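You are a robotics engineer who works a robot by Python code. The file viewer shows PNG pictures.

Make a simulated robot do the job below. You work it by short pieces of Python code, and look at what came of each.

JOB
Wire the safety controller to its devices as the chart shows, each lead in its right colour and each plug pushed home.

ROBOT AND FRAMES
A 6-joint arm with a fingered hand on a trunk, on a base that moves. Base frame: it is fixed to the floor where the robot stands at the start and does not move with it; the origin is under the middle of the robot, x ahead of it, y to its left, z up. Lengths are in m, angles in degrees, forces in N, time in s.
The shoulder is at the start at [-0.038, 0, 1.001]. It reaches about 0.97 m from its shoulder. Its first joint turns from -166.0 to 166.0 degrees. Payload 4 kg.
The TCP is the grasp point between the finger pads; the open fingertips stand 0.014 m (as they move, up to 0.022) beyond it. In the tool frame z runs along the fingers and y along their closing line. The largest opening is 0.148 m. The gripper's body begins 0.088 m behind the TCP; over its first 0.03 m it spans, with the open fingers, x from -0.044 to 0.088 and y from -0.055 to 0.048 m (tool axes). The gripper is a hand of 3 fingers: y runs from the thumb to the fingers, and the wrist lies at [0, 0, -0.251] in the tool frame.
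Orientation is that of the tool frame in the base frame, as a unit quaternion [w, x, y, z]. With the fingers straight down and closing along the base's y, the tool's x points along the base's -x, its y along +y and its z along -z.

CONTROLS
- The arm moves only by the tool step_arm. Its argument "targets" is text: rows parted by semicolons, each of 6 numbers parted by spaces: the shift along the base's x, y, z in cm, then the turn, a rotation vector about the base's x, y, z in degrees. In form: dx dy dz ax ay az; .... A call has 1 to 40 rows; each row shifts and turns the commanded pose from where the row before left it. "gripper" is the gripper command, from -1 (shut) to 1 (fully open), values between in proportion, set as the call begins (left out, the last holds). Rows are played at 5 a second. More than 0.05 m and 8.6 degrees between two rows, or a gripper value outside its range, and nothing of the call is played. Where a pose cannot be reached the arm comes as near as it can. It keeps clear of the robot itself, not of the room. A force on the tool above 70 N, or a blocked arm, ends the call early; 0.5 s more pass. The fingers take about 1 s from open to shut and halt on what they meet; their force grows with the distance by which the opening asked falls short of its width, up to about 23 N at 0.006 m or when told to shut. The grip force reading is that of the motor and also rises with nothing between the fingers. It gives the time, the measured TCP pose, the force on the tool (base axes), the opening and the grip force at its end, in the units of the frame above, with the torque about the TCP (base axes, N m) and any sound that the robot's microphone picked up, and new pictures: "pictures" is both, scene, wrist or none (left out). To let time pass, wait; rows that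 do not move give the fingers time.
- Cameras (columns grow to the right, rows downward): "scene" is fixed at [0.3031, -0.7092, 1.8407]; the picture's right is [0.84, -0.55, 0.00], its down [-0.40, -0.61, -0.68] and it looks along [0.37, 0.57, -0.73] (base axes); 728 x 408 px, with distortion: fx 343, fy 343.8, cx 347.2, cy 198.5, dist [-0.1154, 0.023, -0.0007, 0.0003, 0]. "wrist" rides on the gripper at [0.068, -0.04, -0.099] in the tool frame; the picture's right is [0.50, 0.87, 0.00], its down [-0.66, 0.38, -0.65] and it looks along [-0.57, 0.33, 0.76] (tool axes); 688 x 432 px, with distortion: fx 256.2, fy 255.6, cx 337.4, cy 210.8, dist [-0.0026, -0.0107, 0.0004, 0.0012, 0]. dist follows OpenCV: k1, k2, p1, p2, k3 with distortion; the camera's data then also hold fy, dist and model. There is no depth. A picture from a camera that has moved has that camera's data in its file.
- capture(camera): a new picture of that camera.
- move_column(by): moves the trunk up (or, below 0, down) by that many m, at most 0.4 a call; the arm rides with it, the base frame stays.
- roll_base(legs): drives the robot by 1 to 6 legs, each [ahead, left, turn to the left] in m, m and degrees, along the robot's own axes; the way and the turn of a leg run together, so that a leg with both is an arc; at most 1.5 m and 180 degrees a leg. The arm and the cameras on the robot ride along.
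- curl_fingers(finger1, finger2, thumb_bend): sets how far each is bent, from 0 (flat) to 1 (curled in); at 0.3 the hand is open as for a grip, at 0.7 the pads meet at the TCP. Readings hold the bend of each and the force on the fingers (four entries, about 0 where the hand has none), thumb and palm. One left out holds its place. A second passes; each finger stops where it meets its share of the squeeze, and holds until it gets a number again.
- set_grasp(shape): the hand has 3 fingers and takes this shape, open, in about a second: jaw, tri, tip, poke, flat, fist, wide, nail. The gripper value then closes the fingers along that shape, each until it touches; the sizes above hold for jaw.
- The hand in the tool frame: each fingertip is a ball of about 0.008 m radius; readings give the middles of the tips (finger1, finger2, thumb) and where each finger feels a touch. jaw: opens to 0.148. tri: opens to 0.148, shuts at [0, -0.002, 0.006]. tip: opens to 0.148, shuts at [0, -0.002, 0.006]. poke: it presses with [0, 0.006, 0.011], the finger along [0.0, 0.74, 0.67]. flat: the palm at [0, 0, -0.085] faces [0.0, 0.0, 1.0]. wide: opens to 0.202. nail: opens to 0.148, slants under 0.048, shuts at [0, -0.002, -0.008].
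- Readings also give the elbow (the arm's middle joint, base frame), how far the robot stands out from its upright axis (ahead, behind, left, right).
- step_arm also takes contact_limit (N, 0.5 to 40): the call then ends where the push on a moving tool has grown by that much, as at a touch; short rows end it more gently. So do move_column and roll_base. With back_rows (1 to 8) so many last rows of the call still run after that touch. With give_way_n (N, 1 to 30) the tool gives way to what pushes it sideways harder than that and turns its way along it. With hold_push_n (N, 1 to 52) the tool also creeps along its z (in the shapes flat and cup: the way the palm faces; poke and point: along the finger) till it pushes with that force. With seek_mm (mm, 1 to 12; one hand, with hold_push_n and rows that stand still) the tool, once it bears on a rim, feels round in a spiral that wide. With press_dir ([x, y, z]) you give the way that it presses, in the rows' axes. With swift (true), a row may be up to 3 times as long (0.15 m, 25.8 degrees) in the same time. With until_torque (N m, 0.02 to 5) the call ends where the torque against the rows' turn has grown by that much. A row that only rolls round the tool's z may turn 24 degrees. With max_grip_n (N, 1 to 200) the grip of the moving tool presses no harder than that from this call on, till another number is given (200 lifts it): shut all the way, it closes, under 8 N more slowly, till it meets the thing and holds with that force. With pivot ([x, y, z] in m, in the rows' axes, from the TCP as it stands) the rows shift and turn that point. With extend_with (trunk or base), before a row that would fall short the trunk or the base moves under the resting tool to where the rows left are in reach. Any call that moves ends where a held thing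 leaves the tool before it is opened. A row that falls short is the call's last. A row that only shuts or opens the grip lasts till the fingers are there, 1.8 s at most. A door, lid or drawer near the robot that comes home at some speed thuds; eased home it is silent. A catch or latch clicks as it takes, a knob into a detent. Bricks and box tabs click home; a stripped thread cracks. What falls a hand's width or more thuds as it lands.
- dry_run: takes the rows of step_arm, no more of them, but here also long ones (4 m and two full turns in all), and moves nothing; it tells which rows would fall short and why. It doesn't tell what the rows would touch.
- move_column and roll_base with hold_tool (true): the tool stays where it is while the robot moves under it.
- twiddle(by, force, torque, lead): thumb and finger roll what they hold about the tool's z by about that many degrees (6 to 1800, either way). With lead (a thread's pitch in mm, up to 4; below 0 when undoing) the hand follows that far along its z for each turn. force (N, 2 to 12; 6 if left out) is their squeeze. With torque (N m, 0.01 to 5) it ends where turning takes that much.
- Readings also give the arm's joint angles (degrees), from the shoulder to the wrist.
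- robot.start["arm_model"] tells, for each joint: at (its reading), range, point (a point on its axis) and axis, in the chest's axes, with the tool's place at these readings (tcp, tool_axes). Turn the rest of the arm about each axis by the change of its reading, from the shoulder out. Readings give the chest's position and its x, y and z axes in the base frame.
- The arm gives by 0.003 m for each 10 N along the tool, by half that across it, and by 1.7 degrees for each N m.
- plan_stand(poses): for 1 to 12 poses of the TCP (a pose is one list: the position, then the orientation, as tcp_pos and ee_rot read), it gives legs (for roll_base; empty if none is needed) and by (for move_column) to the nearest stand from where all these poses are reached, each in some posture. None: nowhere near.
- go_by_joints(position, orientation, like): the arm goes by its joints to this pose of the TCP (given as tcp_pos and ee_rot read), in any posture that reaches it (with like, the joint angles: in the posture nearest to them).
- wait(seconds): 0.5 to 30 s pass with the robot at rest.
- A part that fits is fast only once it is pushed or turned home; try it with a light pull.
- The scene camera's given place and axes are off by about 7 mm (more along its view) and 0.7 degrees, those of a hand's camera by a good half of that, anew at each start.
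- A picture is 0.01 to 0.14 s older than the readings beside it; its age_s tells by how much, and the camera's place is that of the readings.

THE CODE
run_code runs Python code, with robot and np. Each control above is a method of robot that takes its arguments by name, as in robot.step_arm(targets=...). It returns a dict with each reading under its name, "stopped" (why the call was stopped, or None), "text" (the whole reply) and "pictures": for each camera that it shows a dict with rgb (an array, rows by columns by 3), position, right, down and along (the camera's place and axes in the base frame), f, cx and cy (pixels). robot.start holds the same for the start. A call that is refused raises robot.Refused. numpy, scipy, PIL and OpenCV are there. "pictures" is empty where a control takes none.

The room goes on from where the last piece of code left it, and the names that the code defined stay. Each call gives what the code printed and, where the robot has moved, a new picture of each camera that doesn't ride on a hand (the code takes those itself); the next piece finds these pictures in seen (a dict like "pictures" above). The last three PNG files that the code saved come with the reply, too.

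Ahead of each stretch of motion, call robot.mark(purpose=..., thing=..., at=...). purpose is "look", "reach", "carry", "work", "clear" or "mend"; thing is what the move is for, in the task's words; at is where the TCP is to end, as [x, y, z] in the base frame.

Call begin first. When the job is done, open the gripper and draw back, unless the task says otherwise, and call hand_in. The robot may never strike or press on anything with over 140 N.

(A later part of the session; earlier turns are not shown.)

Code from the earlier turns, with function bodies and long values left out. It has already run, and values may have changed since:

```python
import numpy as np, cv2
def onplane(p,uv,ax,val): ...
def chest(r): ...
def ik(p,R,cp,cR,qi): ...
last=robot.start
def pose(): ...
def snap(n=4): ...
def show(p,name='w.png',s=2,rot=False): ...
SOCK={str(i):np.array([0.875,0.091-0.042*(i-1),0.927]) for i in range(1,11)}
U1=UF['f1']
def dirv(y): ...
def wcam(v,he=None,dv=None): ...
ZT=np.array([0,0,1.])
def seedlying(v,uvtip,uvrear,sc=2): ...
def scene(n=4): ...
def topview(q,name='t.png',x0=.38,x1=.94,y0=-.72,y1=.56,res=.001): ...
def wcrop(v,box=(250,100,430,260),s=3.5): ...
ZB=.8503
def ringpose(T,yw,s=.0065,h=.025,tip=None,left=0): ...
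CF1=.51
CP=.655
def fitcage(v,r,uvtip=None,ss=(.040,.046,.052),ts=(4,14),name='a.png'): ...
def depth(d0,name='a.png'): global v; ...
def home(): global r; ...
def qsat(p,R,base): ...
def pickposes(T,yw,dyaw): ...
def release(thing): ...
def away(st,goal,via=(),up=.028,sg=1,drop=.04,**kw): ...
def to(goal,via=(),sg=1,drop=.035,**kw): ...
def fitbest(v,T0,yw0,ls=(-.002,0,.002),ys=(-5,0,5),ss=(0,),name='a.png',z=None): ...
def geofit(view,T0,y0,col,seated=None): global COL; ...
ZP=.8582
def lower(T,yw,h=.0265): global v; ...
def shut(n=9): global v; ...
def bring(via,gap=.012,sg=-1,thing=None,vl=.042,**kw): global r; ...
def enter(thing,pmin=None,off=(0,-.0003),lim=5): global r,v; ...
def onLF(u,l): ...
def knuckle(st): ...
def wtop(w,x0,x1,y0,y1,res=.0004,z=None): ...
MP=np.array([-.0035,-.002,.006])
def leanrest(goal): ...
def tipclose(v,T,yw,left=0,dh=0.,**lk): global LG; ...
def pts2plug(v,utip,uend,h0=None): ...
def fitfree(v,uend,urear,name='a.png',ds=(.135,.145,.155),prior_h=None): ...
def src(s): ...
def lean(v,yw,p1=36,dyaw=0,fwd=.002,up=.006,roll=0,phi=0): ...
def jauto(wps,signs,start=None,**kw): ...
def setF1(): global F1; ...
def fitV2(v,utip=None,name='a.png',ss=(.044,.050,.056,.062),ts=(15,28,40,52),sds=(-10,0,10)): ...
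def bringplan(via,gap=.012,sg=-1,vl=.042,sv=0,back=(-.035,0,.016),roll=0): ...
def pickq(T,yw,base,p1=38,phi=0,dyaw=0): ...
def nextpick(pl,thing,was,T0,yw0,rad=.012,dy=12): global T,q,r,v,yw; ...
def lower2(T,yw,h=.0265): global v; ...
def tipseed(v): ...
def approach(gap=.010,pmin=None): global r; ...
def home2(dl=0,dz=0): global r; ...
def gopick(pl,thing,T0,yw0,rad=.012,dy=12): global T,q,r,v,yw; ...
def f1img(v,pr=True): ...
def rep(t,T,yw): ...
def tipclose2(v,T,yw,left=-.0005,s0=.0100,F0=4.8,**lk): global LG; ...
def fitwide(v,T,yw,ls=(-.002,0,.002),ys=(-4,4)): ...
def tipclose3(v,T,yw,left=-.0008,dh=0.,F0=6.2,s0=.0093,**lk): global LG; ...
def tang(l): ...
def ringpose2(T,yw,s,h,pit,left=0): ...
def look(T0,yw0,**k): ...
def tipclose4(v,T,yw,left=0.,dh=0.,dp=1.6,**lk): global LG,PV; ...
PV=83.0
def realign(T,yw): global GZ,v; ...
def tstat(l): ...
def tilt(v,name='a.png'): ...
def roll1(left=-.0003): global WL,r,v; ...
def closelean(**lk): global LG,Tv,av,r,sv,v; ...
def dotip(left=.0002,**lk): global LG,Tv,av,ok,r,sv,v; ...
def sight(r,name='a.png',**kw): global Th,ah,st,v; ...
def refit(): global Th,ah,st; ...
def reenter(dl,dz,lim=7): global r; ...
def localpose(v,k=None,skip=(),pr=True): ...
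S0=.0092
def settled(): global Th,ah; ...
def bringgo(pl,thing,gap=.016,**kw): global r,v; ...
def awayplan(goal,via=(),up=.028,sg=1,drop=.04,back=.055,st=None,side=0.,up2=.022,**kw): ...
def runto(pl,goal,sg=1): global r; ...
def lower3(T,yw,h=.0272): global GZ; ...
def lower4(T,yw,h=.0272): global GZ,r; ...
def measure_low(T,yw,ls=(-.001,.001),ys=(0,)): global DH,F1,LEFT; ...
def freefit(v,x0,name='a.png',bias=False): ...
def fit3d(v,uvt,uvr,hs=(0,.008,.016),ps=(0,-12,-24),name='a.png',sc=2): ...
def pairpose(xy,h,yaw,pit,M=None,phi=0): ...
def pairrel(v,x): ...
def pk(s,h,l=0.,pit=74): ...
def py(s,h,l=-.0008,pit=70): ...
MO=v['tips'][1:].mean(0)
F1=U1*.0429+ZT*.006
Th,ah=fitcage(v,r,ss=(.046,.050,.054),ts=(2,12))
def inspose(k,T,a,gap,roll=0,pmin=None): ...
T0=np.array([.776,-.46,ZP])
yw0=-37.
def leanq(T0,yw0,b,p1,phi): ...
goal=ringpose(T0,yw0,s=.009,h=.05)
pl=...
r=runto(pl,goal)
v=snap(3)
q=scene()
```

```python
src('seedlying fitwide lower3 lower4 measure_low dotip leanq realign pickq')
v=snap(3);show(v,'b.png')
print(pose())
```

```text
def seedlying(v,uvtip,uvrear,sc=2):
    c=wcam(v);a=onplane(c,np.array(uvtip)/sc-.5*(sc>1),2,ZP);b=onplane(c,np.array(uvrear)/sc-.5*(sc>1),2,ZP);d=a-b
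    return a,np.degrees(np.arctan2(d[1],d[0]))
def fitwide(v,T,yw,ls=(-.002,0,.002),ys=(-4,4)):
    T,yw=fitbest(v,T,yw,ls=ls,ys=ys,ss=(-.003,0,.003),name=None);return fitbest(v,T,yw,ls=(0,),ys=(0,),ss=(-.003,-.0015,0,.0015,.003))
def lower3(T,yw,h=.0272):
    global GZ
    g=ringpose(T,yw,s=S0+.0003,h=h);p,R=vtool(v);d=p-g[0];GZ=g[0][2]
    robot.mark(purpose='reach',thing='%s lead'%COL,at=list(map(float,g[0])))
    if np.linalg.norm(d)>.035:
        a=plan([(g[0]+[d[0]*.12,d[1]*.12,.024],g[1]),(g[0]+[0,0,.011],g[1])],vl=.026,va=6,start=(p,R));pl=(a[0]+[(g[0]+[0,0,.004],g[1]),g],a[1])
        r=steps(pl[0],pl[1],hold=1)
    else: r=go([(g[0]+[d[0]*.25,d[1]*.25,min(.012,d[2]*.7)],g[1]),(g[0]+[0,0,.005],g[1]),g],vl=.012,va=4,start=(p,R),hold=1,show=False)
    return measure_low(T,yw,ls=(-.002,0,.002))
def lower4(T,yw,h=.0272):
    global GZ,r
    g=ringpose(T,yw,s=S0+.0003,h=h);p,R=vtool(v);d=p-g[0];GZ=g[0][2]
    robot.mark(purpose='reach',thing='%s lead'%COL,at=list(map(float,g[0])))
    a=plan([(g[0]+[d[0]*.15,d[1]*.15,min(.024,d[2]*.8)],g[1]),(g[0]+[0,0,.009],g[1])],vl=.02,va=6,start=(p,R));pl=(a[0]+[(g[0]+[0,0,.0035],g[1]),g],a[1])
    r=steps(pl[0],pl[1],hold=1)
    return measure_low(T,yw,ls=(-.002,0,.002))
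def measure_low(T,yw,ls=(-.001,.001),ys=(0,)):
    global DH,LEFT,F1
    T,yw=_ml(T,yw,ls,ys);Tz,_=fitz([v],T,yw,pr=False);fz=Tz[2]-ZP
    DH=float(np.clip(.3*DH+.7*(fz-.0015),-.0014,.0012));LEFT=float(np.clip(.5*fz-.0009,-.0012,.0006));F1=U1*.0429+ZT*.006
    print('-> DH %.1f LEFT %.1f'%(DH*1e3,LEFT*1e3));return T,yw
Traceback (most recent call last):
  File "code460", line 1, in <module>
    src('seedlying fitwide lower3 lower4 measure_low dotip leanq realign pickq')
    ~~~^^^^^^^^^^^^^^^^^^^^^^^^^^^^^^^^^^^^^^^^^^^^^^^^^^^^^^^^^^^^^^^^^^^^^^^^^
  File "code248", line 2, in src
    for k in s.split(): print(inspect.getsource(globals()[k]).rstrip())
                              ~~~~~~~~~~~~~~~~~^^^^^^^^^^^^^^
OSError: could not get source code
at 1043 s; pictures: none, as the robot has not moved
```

```python
import inspect
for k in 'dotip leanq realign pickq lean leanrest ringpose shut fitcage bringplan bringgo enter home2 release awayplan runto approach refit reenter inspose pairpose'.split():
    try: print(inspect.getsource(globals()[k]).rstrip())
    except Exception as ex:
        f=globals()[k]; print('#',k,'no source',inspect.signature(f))
v=snap(3);show(v,'b.png')
print(pose())
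```

```text
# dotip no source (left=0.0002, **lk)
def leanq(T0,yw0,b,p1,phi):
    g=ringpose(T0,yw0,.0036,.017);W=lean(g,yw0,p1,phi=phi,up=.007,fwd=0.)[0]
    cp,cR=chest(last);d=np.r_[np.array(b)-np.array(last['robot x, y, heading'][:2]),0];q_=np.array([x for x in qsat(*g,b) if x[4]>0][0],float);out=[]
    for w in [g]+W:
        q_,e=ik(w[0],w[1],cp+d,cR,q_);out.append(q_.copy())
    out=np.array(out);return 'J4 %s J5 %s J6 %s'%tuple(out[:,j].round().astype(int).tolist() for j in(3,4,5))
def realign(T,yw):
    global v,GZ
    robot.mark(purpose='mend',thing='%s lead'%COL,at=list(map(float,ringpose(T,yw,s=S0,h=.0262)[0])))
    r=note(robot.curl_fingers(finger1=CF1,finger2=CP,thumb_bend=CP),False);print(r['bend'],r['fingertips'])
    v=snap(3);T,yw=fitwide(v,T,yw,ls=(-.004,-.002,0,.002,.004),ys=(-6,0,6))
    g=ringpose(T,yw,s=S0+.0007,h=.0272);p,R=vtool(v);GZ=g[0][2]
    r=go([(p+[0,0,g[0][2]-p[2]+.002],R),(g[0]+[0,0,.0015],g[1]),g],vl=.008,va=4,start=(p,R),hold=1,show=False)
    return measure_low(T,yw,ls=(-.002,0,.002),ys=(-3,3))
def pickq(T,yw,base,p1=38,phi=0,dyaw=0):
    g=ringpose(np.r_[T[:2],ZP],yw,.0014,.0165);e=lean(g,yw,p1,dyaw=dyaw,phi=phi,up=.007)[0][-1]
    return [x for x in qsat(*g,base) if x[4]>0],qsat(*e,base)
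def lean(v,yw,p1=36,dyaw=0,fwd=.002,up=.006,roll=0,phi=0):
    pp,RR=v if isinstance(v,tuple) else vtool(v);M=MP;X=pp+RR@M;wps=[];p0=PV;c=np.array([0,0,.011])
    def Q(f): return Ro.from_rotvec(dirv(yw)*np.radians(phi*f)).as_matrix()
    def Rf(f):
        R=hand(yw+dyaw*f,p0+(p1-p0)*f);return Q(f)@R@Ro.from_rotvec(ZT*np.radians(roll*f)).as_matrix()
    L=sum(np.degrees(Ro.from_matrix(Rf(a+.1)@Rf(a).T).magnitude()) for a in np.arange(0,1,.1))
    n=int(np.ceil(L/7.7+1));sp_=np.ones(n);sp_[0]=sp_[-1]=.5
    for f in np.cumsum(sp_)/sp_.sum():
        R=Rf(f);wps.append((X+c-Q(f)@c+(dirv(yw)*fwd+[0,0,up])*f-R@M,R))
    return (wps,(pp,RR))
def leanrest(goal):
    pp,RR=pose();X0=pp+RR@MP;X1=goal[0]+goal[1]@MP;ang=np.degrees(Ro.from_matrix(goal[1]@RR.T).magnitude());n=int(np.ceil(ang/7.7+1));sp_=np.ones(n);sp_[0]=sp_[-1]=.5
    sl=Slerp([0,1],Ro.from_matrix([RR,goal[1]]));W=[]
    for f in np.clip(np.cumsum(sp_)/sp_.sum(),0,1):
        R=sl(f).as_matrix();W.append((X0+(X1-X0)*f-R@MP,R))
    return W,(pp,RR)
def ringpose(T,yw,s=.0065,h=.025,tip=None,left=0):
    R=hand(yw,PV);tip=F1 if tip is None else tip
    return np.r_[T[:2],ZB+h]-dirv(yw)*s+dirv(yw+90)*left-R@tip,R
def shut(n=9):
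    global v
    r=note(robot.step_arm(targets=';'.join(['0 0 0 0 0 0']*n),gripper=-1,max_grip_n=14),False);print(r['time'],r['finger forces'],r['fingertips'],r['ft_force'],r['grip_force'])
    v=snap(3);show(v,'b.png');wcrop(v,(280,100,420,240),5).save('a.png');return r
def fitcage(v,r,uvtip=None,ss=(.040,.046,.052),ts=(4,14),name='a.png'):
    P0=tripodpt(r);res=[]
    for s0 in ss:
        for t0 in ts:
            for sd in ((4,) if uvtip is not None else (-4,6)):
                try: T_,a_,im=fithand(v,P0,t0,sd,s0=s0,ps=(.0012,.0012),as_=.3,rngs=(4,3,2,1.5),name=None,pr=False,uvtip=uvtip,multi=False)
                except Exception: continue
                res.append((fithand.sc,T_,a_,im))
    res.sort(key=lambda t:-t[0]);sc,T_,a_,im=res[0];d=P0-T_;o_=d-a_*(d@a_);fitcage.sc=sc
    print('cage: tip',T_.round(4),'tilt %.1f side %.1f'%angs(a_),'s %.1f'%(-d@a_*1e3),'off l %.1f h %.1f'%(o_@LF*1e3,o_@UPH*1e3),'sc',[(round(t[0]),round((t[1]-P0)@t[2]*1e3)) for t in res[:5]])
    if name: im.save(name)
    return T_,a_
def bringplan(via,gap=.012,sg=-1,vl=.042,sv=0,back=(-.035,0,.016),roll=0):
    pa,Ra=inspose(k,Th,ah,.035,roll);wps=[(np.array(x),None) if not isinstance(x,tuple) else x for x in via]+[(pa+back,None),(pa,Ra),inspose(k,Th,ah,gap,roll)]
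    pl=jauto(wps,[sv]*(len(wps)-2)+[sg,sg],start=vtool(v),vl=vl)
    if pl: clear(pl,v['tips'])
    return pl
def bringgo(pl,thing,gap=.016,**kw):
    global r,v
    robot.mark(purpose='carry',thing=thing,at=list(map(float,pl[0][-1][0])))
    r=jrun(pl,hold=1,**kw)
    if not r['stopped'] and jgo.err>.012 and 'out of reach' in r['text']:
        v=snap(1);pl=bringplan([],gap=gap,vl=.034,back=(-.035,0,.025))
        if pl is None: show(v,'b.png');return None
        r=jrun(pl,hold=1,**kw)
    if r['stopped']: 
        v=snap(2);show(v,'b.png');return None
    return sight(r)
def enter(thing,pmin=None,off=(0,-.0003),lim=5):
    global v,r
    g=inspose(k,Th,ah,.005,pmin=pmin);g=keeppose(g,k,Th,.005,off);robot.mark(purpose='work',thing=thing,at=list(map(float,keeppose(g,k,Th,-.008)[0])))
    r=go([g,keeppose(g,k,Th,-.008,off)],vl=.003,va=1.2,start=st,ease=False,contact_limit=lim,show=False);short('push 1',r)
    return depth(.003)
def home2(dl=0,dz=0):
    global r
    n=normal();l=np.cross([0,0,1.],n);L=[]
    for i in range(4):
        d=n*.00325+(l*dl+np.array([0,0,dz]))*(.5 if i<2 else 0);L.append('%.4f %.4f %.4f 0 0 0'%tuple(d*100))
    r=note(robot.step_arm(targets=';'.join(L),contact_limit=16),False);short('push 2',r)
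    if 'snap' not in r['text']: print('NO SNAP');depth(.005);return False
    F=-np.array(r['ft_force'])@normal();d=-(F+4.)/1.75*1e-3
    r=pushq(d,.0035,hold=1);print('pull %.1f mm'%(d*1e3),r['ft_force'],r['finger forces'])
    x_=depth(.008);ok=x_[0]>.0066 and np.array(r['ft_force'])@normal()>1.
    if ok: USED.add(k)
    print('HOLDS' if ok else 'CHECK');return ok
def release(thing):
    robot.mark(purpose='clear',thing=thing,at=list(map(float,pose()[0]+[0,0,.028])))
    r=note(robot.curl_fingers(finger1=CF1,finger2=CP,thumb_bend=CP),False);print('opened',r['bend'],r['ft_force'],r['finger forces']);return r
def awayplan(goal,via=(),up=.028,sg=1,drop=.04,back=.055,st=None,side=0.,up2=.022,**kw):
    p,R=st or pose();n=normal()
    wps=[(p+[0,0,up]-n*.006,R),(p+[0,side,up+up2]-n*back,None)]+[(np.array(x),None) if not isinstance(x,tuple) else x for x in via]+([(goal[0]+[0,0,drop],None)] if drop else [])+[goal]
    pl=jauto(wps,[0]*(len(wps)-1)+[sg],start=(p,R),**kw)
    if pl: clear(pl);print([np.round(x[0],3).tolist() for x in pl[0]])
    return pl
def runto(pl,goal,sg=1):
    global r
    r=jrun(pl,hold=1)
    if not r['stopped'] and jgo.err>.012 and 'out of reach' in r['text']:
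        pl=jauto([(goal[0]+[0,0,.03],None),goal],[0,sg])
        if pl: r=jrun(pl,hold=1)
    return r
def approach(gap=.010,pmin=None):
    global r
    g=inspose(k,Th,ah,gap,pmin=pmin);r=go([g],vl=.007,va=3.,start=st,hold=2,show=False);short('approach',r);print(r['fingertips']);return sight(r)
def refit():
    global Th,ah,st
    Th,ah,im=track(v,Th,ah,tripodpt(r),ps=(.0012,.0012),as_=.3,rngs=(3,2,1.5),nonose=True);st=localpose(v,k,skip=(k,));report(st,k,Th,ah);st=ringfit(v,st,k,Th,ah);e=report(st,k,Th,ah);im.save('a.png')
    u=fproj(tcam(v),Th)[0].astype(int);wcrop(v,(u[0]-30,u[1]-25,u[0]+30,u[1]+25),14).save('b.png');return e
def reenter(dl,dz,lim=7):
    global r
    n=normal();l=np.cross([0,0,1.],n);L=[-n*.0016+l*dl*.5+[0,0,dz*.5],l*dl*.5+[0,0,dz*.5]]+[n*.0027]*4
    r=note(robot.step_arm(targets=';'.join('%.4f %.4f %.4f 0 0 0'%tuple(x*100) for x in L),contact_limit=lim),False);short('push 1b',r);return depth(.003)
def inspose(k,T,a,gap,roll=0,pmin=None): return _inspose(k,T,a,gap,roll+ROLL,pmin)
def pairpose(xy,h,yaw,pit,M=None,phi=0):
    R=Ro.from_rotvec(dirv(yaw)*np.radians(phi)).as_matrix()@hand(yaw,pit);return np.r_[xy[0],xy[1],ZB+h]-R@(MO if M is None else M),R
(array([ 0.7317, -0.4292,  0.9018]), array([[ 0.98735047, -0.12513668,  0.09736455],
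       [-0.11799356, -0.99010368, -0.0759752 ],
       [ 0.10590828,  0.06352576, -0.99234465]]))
at 1043 s; pictures: b.png
```

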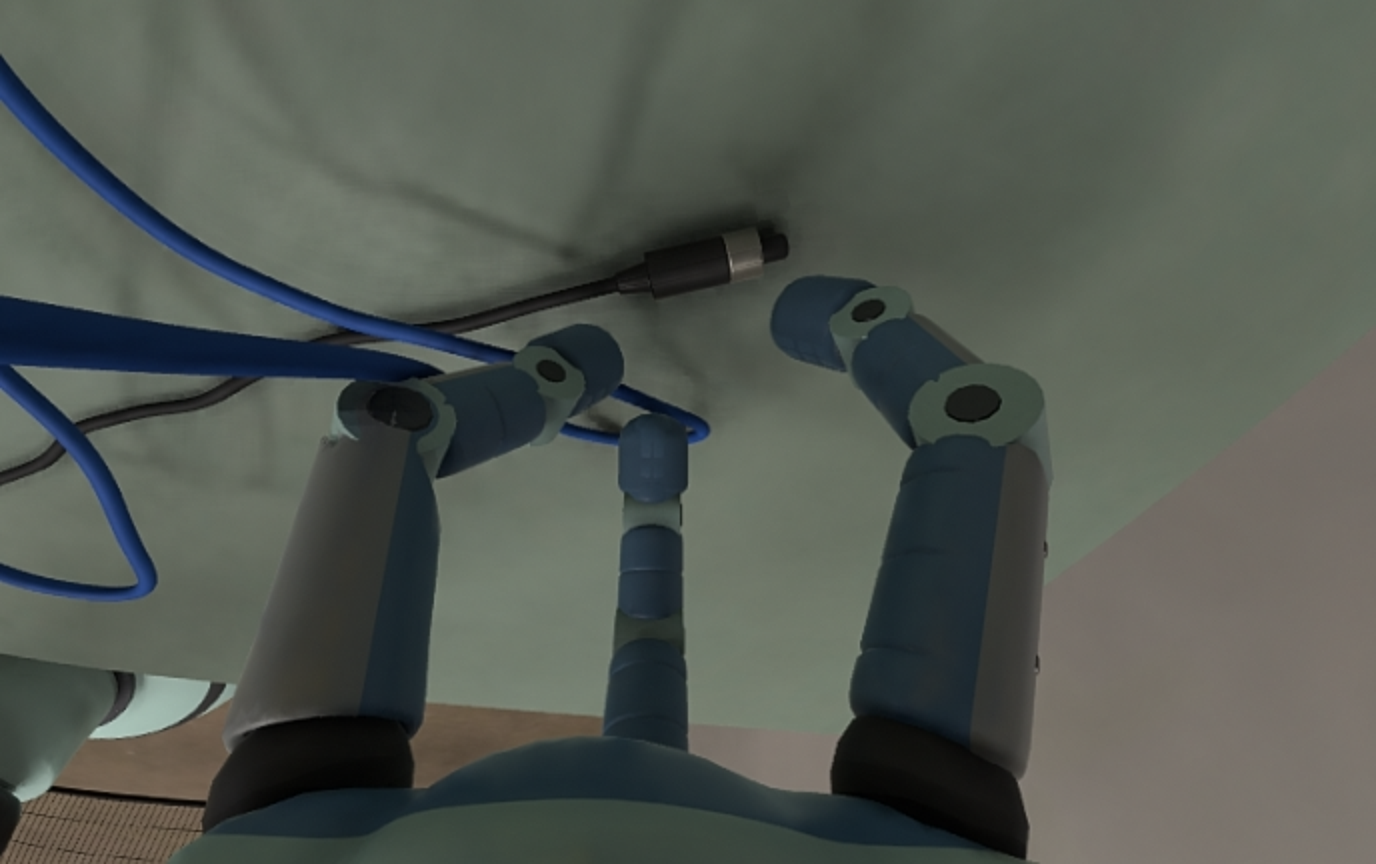

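```python
T,yw=seedlying(v,(787,244),(617,284));print(T,yw)
T,yw=fitwide(v,T,yw);print(T,yw)
b=(.1926,-.0435)
for p1,phi in((38,0),(38,5),(37,9),(38,-8),(38,-15)): print(p1,phi,leanq(T,yw,b,p1,phi))
print({k_:SOCK[k_] for k_ in('beacon','valve','scanner','reset','10','9','8')})
s_=robot.capture(camera='scene');from PIL import Image
Image.fromarray(s_['pictures']['scene']['rgb']).resize((1456,816),Image.LANCZOS).save('c.png')
```

```text
[ 0.77561653 -0.45833922  0.8582    ] -55.292669435132474
plug tip [ 0.7749 -0.4579] yaw -55.6 73 72 sc [61, 61, 61, 61, 61, 61]
plug tip [ 0.7749 -0.4579] yaw -55.6 71 71 sc [61, 61, 61, 61, 61]
[ 0.77493877 -0.45794302  0.8582    ] -55.57869350717967
38 0 J4 [6, 4, 1, -4, -12, -26, -50, -67] J5 [81, 74, 61, 49, 38, 28, 21, 20] J6 [80, 81, 83, 87, 95, 108, 133, 150]
38 5 J4 [6, 5, 2, -1, -8, -20, -47, -69] J5 [81, 74, 60, 47, 35, 25, 17, 15] J6 [80, 81, 82, 86, 92, 105, 133, 155]
37 9 J4 [6, 5, 4, 2, -2, -8, -21, -55, -81] J5 [81, 74, 62, 50, 39, 29, 19, 12, 12] J6 [80, 80, 81, 83, 87, 94, 108, 143, 169]
38 -8 J4 [6, 3, -2, -9, -18, -33, -54, -67] J5 [81, 74, 62, 51, 41, 33, 28, 27] J6 [80, 81, 84, 90, 98, 112, 132, 144]
38 -15 J4 [6, 3, -2, -9, -17, -28, -42, -58, -68] J5 [81, 76, 66, 57, 49, 42, 37, 34, 33] J6 [80, 81, 84, 89, 95, 104, 117, 132, 140]
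{'beacon': array([ 0.89437211, -0.34995656,  1.03951699]), 'valve': array([ 0.89253716, -0.45451204,  1.03957073]), 'scanner': array([ 0.89825407, -0.13560871,  1.03984642]), 'reset': array([ 0.89596191, -0.24572936,  1.03973666]), '10': array([ 0.89564475, -0.27802315,  0.91578101]), '9': array([ 0.8963484 , -0.23424237,  0.91578571]), '8': array([ 0.8970467 , -0.19043419,  0.91578924])}
at 1043 s; pictures: a.png, c.png
```

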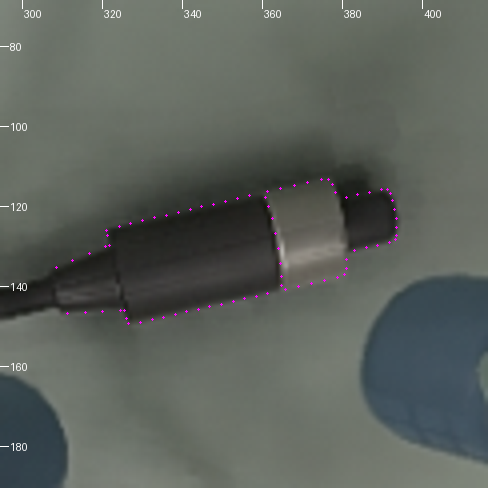

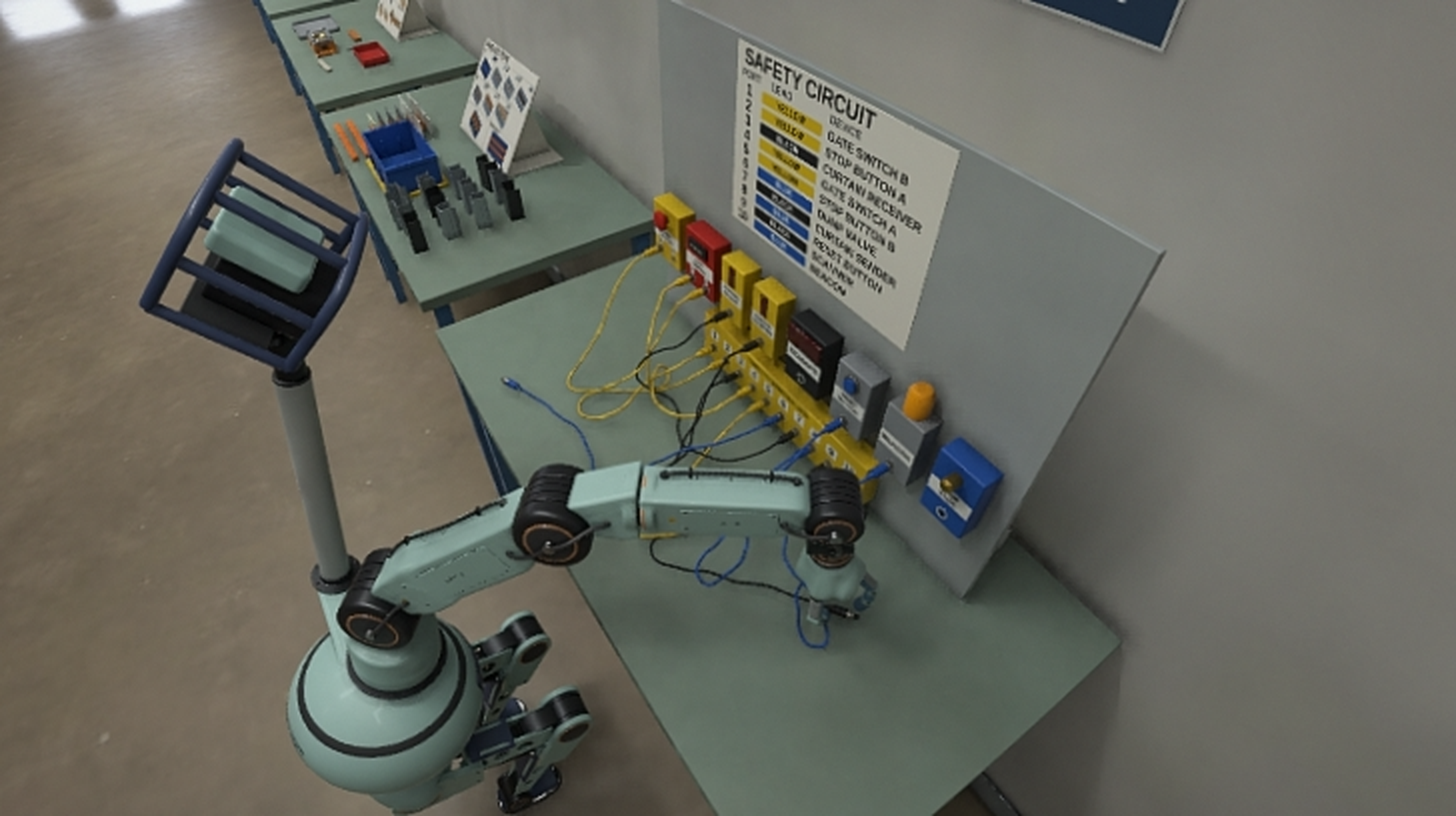

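```python
T,yw=lower4(T,yw);print(T,yw,r['stopped'],r['ft_force'],r['finger forces']);show(v,'b.png')
```

```text
plug tip [ 0.7747 -0.4569] yaw -56.4 57 55 sc [42, 42, 42, 42, 29, 29]
plug tip [ 0.7747 -0.4569] yaw -56.4 56 55 sc [42, 42, 42, 29, 28]
f1 s 8.8 left 0.7 up 20.3
f2 s 58.9 left -15.7 up 14.1
th s 59.3 left 14.1 up 13.9
tip [ 0.7758 -0.4561  0.8606] yaw -56.2 pitch -0.0 60 55 bias [-0.26]
f1 from picture r 43.7 left 0.9 (reading 42.5 0.4) score 4.2
z offset 1.3 fitz 2.4 -> dh 0.8 F1 42.4
-> DH 0.9 LEFT 0.3
[ 0.77469    -0.45693234  0.8582    ] -56.400761391365556 None [-0.7, 0.4, 0.5] [0.0, 0.1, 0.0, 0.0, 0.0, 0.1]
at 1044 s; pictures: scene, a.png, b.png
```

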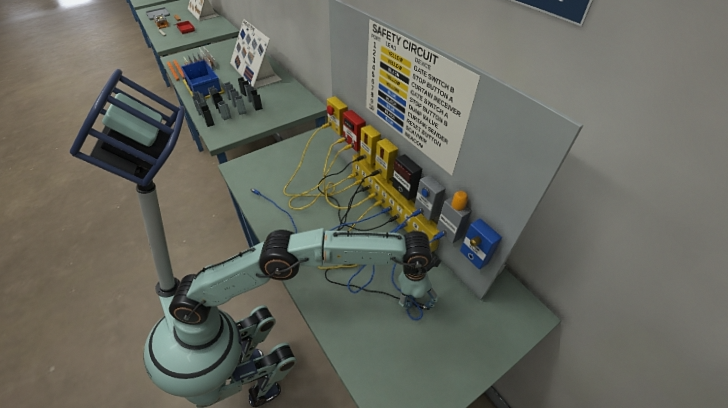

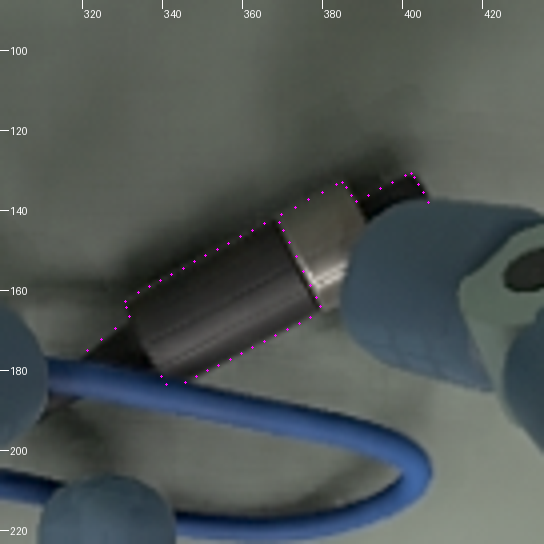

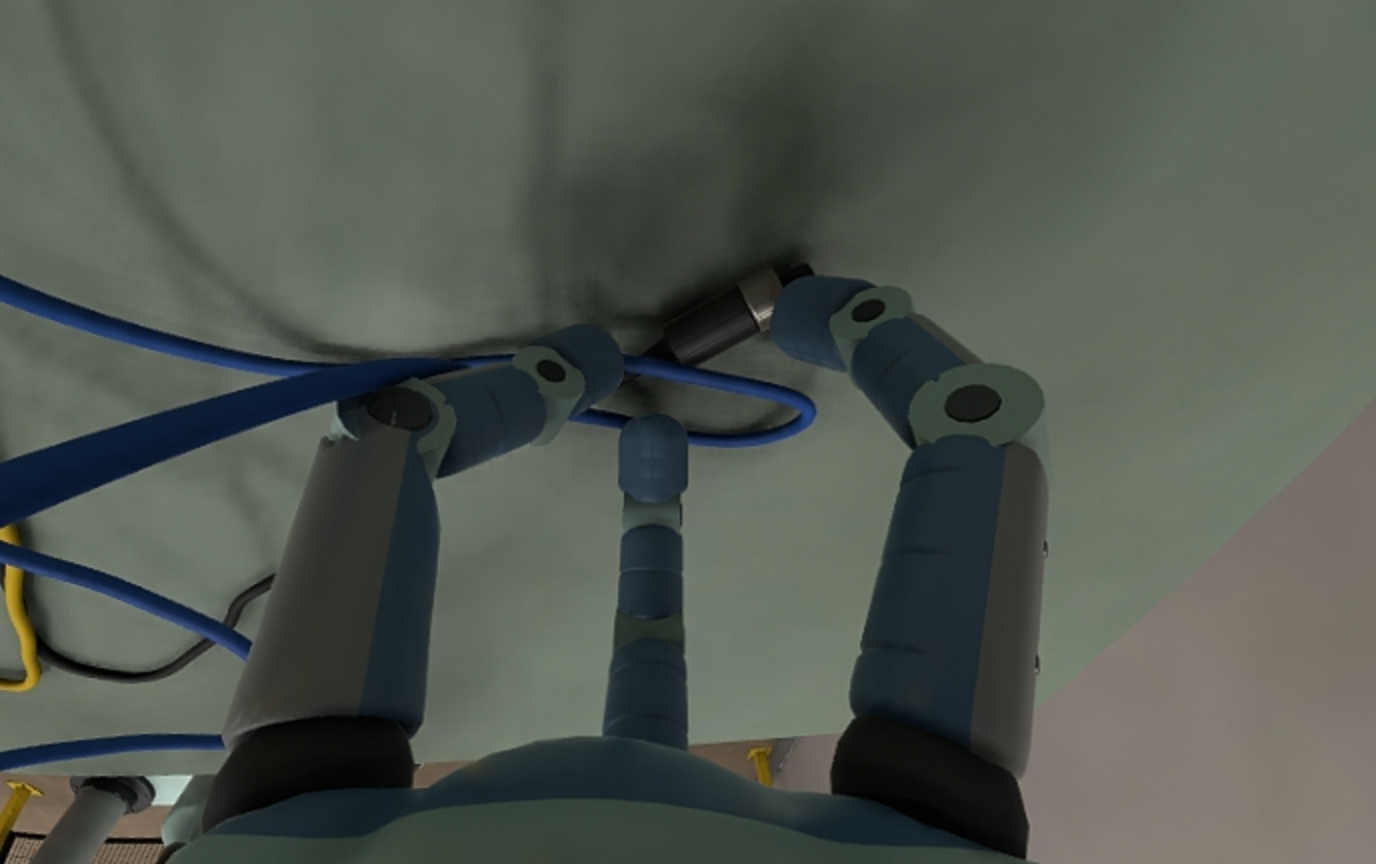

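```python
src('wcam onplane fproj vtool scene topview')
s_=robot.capture(camera='scene');im=Image.fromarray(s_['pictures']['scene']['rgb']).crop((340,220,480,340));im.resize((980,840),Image.LANCZOS).save('c.png')
c=wcam(v)
a_=dirv(yw);l_=dirv(yw+90)
for uv in((640,366),(700,374),(770,388),(812,410),(760,437),(700,440),(590,416),(480,360),(300,370),(100,330)):
    print(uv,[ (lambda P:(round(-(P-T)@a_*1e3),round((P-T)@l_*1e3)))(onplane(c,np.array(uv)/2-.5,2,ZB+h)) for h in(.003,.01,.02,.03)])
wcrop(v,(270,130,430,250),7).save('a.png')
```

```text
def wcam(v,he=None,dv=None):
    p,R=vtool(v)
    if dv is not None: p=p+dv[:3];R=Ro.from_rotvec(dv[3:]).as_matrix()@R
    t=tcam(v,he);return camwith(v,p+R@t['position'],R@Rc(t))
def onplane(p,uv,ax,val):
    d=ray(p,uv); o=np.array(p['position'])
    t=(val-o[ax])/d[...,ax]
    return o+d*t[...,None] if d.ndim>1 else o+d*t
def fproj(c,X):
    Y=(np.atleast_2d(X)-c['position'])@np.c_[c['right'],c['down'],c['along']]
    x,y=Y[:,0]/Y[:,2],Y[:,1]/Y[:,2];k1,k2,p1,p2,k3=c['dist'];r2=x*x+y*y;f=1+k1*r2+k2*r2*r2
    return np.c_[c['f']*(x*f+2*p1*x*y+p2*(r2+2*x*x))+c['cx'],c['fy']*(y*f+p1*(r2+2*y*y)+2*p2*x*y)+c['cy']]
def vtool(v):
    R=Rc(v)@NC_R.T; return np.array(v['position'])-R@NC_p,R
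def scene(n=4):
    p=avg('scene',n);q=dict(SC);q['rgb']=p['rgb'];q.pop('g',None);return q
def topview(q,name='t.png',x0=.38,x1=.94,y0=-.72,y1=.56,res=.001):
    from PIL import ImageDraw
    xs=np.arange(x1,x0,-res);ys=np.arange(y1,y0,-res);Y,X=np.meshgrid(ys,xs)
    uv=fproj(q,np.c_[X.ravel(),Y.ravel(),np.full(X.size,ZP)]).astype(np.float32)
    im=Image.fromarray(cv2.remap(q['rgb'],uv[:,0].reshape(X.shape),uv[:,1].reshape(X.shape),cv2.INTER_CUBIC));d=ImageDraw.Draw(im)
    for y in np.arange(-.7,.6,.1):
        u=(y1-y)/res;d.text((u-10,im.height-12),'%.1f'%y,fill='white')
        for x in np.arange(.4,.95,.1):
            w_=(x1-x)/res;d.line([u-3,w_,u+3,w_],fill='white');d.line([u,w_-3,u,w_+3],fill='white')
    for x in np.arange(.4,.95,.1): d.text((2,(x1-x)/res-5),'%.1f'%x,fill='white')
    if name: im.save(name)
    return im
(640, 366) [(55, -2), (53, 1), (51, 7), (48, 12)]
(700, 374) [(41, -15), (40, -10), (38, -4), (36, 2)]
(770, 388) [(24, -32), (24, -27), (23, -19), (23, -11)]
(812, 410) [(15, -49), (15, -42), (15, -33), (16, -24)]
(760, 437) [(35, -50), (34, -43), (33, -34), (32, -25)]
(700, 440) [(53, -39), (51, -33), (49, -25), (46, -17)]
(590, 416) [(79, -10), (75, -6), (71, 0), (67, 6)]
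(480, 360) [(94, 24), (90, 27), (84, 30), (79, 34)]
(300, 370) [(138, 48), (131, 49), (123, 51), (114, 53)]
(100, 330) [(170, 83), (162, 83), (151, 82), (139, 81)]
at 1044 s; pictures: c.png, a.png
```

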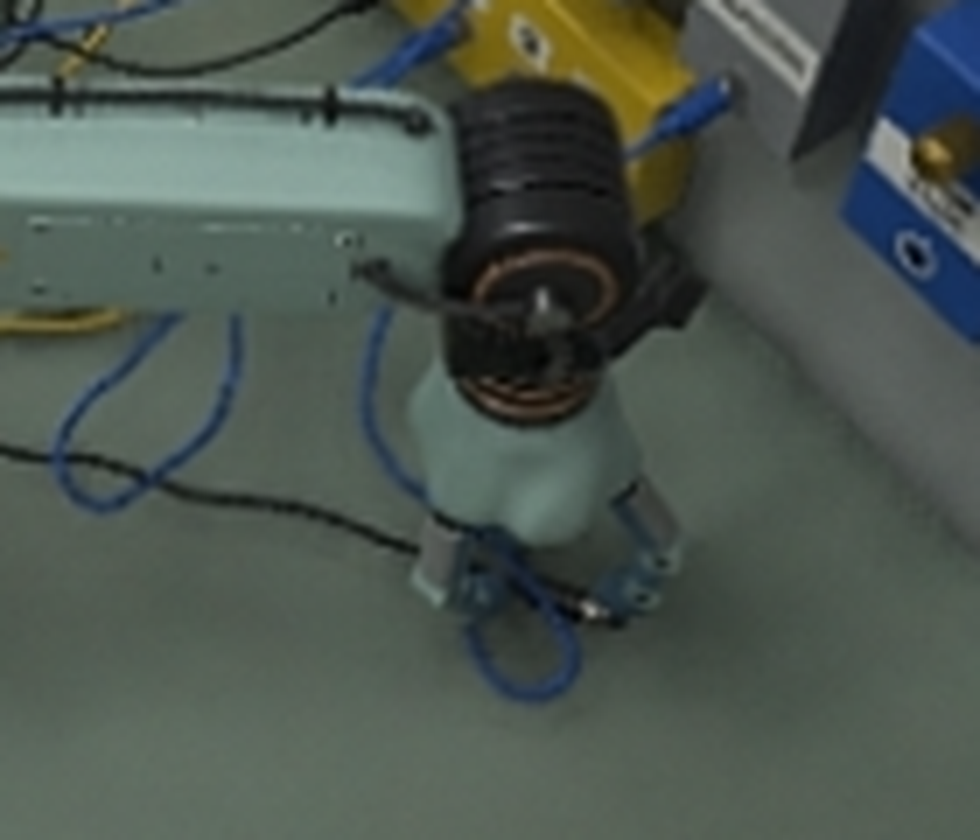

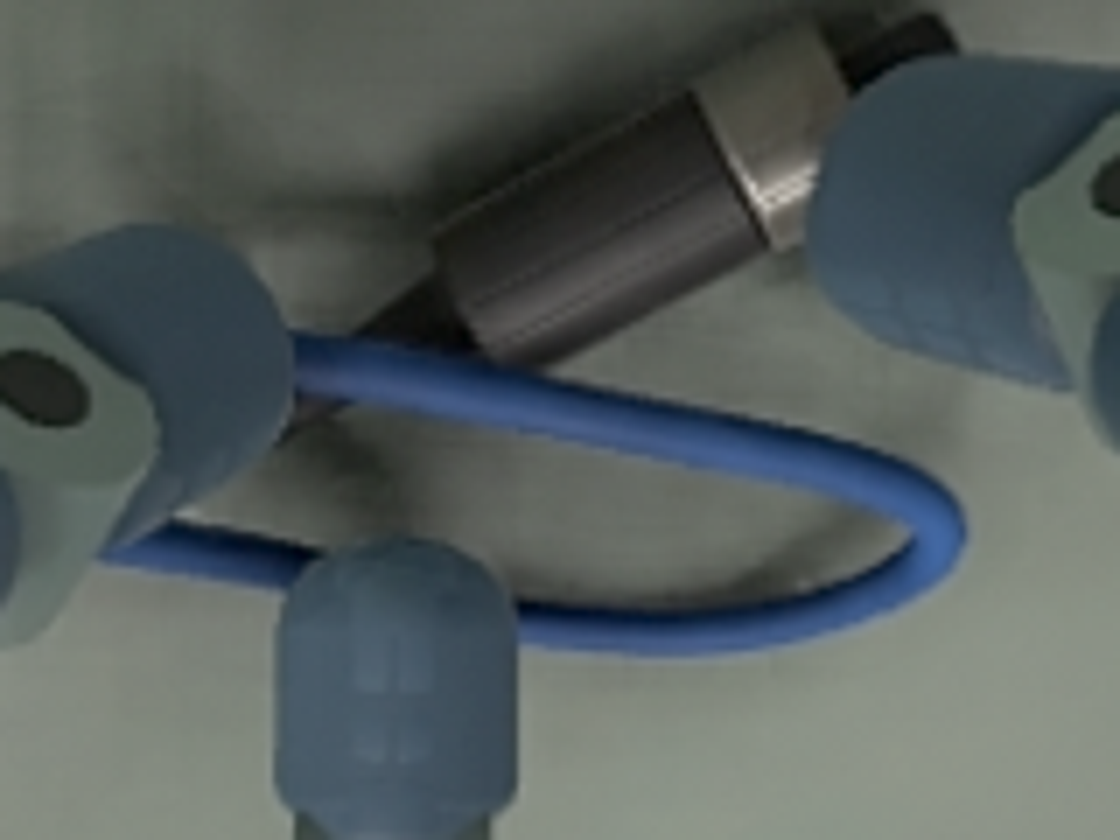

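```python
print('CP',CP,'CF1',CF1,'MO',MO,'MP',MP,'PV',PV,'S0',S0,'U1',U1,'ZT',ZT,'F1',F1)
print(last['bend'],last['fingertips'],last.keys())
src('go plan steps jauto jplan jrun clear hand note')
for yw_,T_ in((-80,(.635,-.53)),(-70,(.66,-.53)),(-90,(.60,-.53)),(-60,(.66,-.50))):
    print(yw_,T_,leanq(np.r_[T_,ZP],yw_,b,38,0))
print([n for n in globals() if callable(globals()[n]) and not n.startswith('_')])
```

```text
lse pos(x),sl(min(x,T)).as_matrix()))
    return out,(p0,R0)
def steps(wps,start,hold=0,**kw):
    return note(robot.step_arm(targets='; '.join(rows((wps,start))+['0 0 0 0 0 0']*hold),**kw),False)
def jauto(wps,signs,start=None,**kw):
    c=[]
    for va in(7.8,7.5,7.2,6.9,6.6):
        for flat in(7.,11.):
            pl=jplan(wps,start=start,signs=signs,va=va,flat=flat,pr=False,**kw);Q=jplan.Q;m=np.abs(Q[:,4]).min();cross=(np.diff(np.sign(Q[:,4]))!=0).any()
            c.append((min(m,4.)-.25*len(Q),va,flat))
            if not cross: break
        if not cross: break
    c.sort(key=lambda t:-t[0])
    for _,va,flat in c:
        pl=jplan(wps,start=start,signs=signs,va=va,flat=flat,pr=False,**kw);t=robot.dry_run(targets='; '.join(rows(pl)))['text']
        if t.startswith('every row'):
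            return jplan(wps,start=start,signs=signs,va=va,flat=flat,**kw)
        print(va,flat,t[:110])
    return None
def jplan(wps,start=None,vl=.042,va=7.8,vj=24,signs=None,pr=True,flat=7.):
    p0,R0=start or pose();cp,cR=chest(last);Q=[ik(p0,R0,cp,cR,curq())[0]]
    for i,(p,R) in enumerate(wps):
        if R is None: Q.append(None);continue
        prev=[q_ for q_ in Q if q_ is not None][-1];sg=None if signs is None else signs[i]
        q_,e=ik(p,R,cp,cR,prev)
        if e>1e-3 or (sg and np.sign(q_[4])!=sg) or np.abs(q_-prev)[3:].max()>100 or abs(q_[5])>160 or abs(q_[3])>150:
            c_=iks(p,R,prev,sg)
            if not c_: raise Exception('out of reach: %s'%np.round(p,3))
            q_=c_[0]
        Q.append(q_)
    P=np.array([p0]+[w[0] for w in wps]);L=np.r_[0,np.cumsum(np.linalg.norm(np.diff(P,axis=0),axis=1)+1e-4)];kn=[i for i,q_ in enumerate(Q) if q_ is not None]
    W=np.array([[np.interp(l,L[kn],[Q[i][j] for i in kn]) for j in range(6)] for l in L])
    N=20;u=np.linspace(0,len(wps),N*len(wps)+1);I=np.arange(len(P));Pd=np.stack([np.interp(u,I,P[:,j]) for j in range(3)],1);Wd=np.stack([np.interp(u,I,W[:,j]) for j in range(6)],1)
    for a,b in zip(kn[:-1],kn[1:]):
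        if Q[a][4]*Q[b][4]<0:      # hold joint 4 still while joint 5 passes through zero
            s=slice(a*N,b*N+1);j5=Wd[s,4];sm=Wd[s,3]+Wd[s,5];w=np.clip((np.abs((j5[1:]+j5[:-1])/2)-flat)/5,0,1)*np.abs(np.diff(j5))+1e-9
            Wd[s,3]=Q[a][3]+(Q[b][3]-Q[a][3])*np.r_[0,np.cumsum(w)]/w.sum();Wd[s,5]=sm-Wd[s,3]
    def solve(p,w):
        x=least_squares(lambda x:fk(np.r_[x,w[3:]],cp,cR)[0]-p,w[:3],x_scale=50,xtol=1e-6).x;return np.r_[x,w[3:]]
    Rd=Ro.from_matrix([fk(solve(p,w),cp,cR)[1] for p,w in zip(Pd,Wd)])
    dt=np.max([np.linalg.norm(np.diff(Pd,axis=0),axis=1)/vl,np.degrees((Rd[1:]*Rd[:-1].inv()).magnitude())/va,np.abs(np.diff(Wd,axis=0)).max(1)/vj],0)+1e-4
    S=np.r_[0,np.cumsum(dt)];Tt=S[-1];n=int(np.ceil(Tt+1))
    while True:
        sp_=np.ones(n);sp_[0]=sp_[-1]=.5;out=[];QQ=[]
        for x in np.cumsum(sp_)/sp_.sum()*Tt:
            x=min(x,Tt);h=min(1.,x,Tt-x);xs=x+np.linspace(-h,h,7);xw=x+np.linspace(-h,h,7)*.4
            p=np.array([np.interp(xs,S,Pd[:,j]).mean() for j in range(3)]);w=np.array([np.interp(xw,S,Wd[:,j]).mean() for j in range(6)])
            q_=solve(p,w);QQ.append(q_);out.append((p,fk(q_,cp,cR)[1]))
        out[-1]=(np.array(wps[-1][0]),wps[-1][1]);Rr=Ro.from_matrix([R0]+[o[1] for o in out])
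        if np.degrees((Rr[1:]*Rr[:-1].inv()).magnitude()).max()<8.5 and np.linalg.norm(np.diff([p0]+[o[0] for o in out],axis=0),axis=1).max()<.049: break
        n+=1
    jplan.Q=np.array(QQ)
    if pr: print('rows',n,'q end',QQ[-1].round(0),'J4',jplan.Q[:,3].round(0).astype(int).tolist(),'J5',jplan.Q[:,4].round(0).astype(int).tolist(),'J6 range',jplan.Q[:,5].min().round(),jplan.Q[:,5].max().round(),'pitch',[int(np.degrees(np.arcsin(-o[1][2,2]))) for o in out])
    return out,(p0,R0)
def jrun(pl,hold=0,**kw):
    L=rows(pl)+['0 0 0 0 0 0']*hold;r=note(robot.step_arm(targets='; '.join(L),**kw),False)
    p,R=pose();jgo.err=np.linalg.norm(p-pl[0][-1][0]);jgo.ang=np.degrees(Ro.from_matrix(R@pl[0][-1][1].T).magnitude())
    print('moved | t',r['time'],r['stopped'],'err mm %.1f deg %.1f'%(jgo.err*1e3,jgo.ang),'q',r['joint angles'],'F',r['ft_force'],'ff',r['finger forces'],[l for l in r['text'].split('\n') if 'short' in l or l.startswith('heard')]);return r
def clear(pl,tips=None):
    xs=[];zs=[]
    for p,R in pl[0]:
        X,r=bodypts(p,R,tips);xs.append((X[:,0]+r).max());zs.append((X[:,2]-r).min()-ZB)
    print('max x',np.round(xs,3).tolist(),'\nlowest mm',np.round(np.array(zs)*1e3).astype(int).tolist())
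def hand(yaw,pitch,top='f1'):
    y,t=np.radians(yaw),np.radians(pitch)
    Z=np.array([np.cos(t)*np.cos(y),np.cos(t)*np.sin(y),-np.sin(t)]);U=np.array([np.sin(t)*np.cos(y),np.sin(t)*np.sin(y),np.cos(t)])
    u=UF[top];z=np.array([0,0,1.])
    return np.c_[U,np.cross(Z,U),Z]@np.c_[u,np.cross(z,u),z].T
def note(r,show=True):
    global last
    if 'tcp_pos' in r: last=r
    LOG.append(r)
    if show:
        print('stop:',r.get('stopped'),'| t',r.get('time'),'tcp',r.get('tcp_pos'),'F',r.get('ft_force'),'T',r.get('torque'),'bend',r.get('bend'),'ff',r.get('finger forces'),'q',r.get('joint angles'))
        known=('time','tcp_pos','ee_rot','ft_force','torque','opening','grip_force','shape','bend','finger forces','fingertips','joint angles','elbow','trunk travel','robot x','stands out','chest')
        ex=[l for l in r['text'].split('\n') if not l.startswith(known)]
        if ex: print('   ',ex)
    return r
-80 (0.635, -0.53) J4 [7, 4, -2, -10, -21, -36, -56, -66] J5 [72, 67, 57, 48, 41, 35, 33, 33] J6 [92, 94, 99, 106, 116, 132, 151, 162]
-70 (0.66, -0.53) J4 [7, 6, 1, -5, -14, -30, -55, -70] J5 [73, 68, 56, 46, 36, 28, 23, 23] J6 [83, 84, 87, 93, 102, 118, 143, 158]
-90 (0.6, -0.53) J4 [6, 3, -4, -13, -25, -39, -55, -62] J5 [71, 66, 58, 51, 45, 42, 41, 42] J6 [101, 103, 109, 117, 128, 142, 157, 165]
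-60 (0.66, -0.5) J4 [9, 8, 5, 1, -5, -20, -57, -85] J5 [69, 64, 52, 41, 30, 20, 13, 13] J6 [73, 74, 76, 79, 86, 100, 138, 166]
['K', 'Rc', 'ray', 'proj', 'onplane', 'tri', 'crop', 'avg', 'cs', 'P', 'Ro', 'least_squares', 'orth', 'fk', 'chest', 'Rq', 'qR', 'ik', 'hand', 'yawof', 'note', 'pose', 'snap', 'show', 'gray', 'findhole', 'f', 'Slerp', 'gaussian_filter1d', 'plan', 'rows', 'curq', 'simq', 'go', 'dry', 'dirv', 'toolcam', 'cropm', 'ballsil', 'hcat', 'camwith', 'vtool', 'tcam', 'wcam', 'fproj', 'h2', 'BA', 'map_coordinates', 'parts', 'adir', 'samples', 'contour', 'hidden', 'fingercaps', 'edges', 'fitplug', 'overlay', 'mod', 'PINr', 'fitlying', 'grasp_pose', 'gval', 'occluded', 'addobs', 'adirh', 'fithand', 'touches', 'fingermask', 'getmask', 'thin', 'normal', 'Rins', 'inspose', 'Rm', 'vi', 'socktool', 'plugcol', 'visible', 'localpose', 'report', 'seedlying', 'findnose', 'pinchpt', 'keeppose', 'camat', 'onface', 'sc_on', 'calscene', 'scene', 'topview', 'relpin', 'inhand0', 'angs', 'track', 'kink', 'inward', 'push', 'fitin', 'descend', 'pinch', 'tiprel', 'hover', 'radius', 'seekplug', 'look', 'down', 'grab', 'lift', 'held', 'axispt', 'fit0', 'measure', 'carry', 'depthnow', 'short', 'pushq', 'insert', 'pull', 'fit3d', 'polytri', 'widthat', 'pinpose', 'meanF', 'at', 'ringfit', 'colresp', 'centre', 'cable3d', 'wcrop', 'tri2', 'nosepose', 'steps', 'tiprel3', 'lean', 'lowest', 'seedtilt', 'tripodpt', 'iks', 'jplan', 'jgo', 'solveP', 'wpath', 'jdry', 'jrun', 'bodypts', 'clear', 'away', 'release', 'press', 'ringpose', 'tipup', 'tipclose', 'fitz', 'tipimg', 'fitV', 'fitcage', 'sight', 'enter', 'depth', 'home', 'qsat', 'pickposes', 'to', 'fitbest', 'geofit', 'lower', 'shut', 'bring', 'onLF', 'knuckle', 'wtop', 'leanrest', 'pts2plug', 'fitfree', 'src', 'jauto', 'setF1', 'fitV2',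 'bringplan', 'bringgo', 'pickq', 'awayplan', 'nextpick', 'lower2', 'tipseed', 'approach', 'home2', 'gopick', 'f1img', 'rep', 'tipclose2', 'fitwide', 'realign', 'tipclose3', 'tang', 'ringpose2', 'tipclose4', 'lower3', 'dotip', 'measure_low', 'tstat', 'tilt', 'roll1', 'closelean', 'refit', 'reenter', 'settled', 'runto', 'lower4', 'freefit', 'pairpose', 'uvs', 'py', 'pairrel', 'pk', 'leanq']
at 1044 s; pictures: none, as the robot has not moved
```

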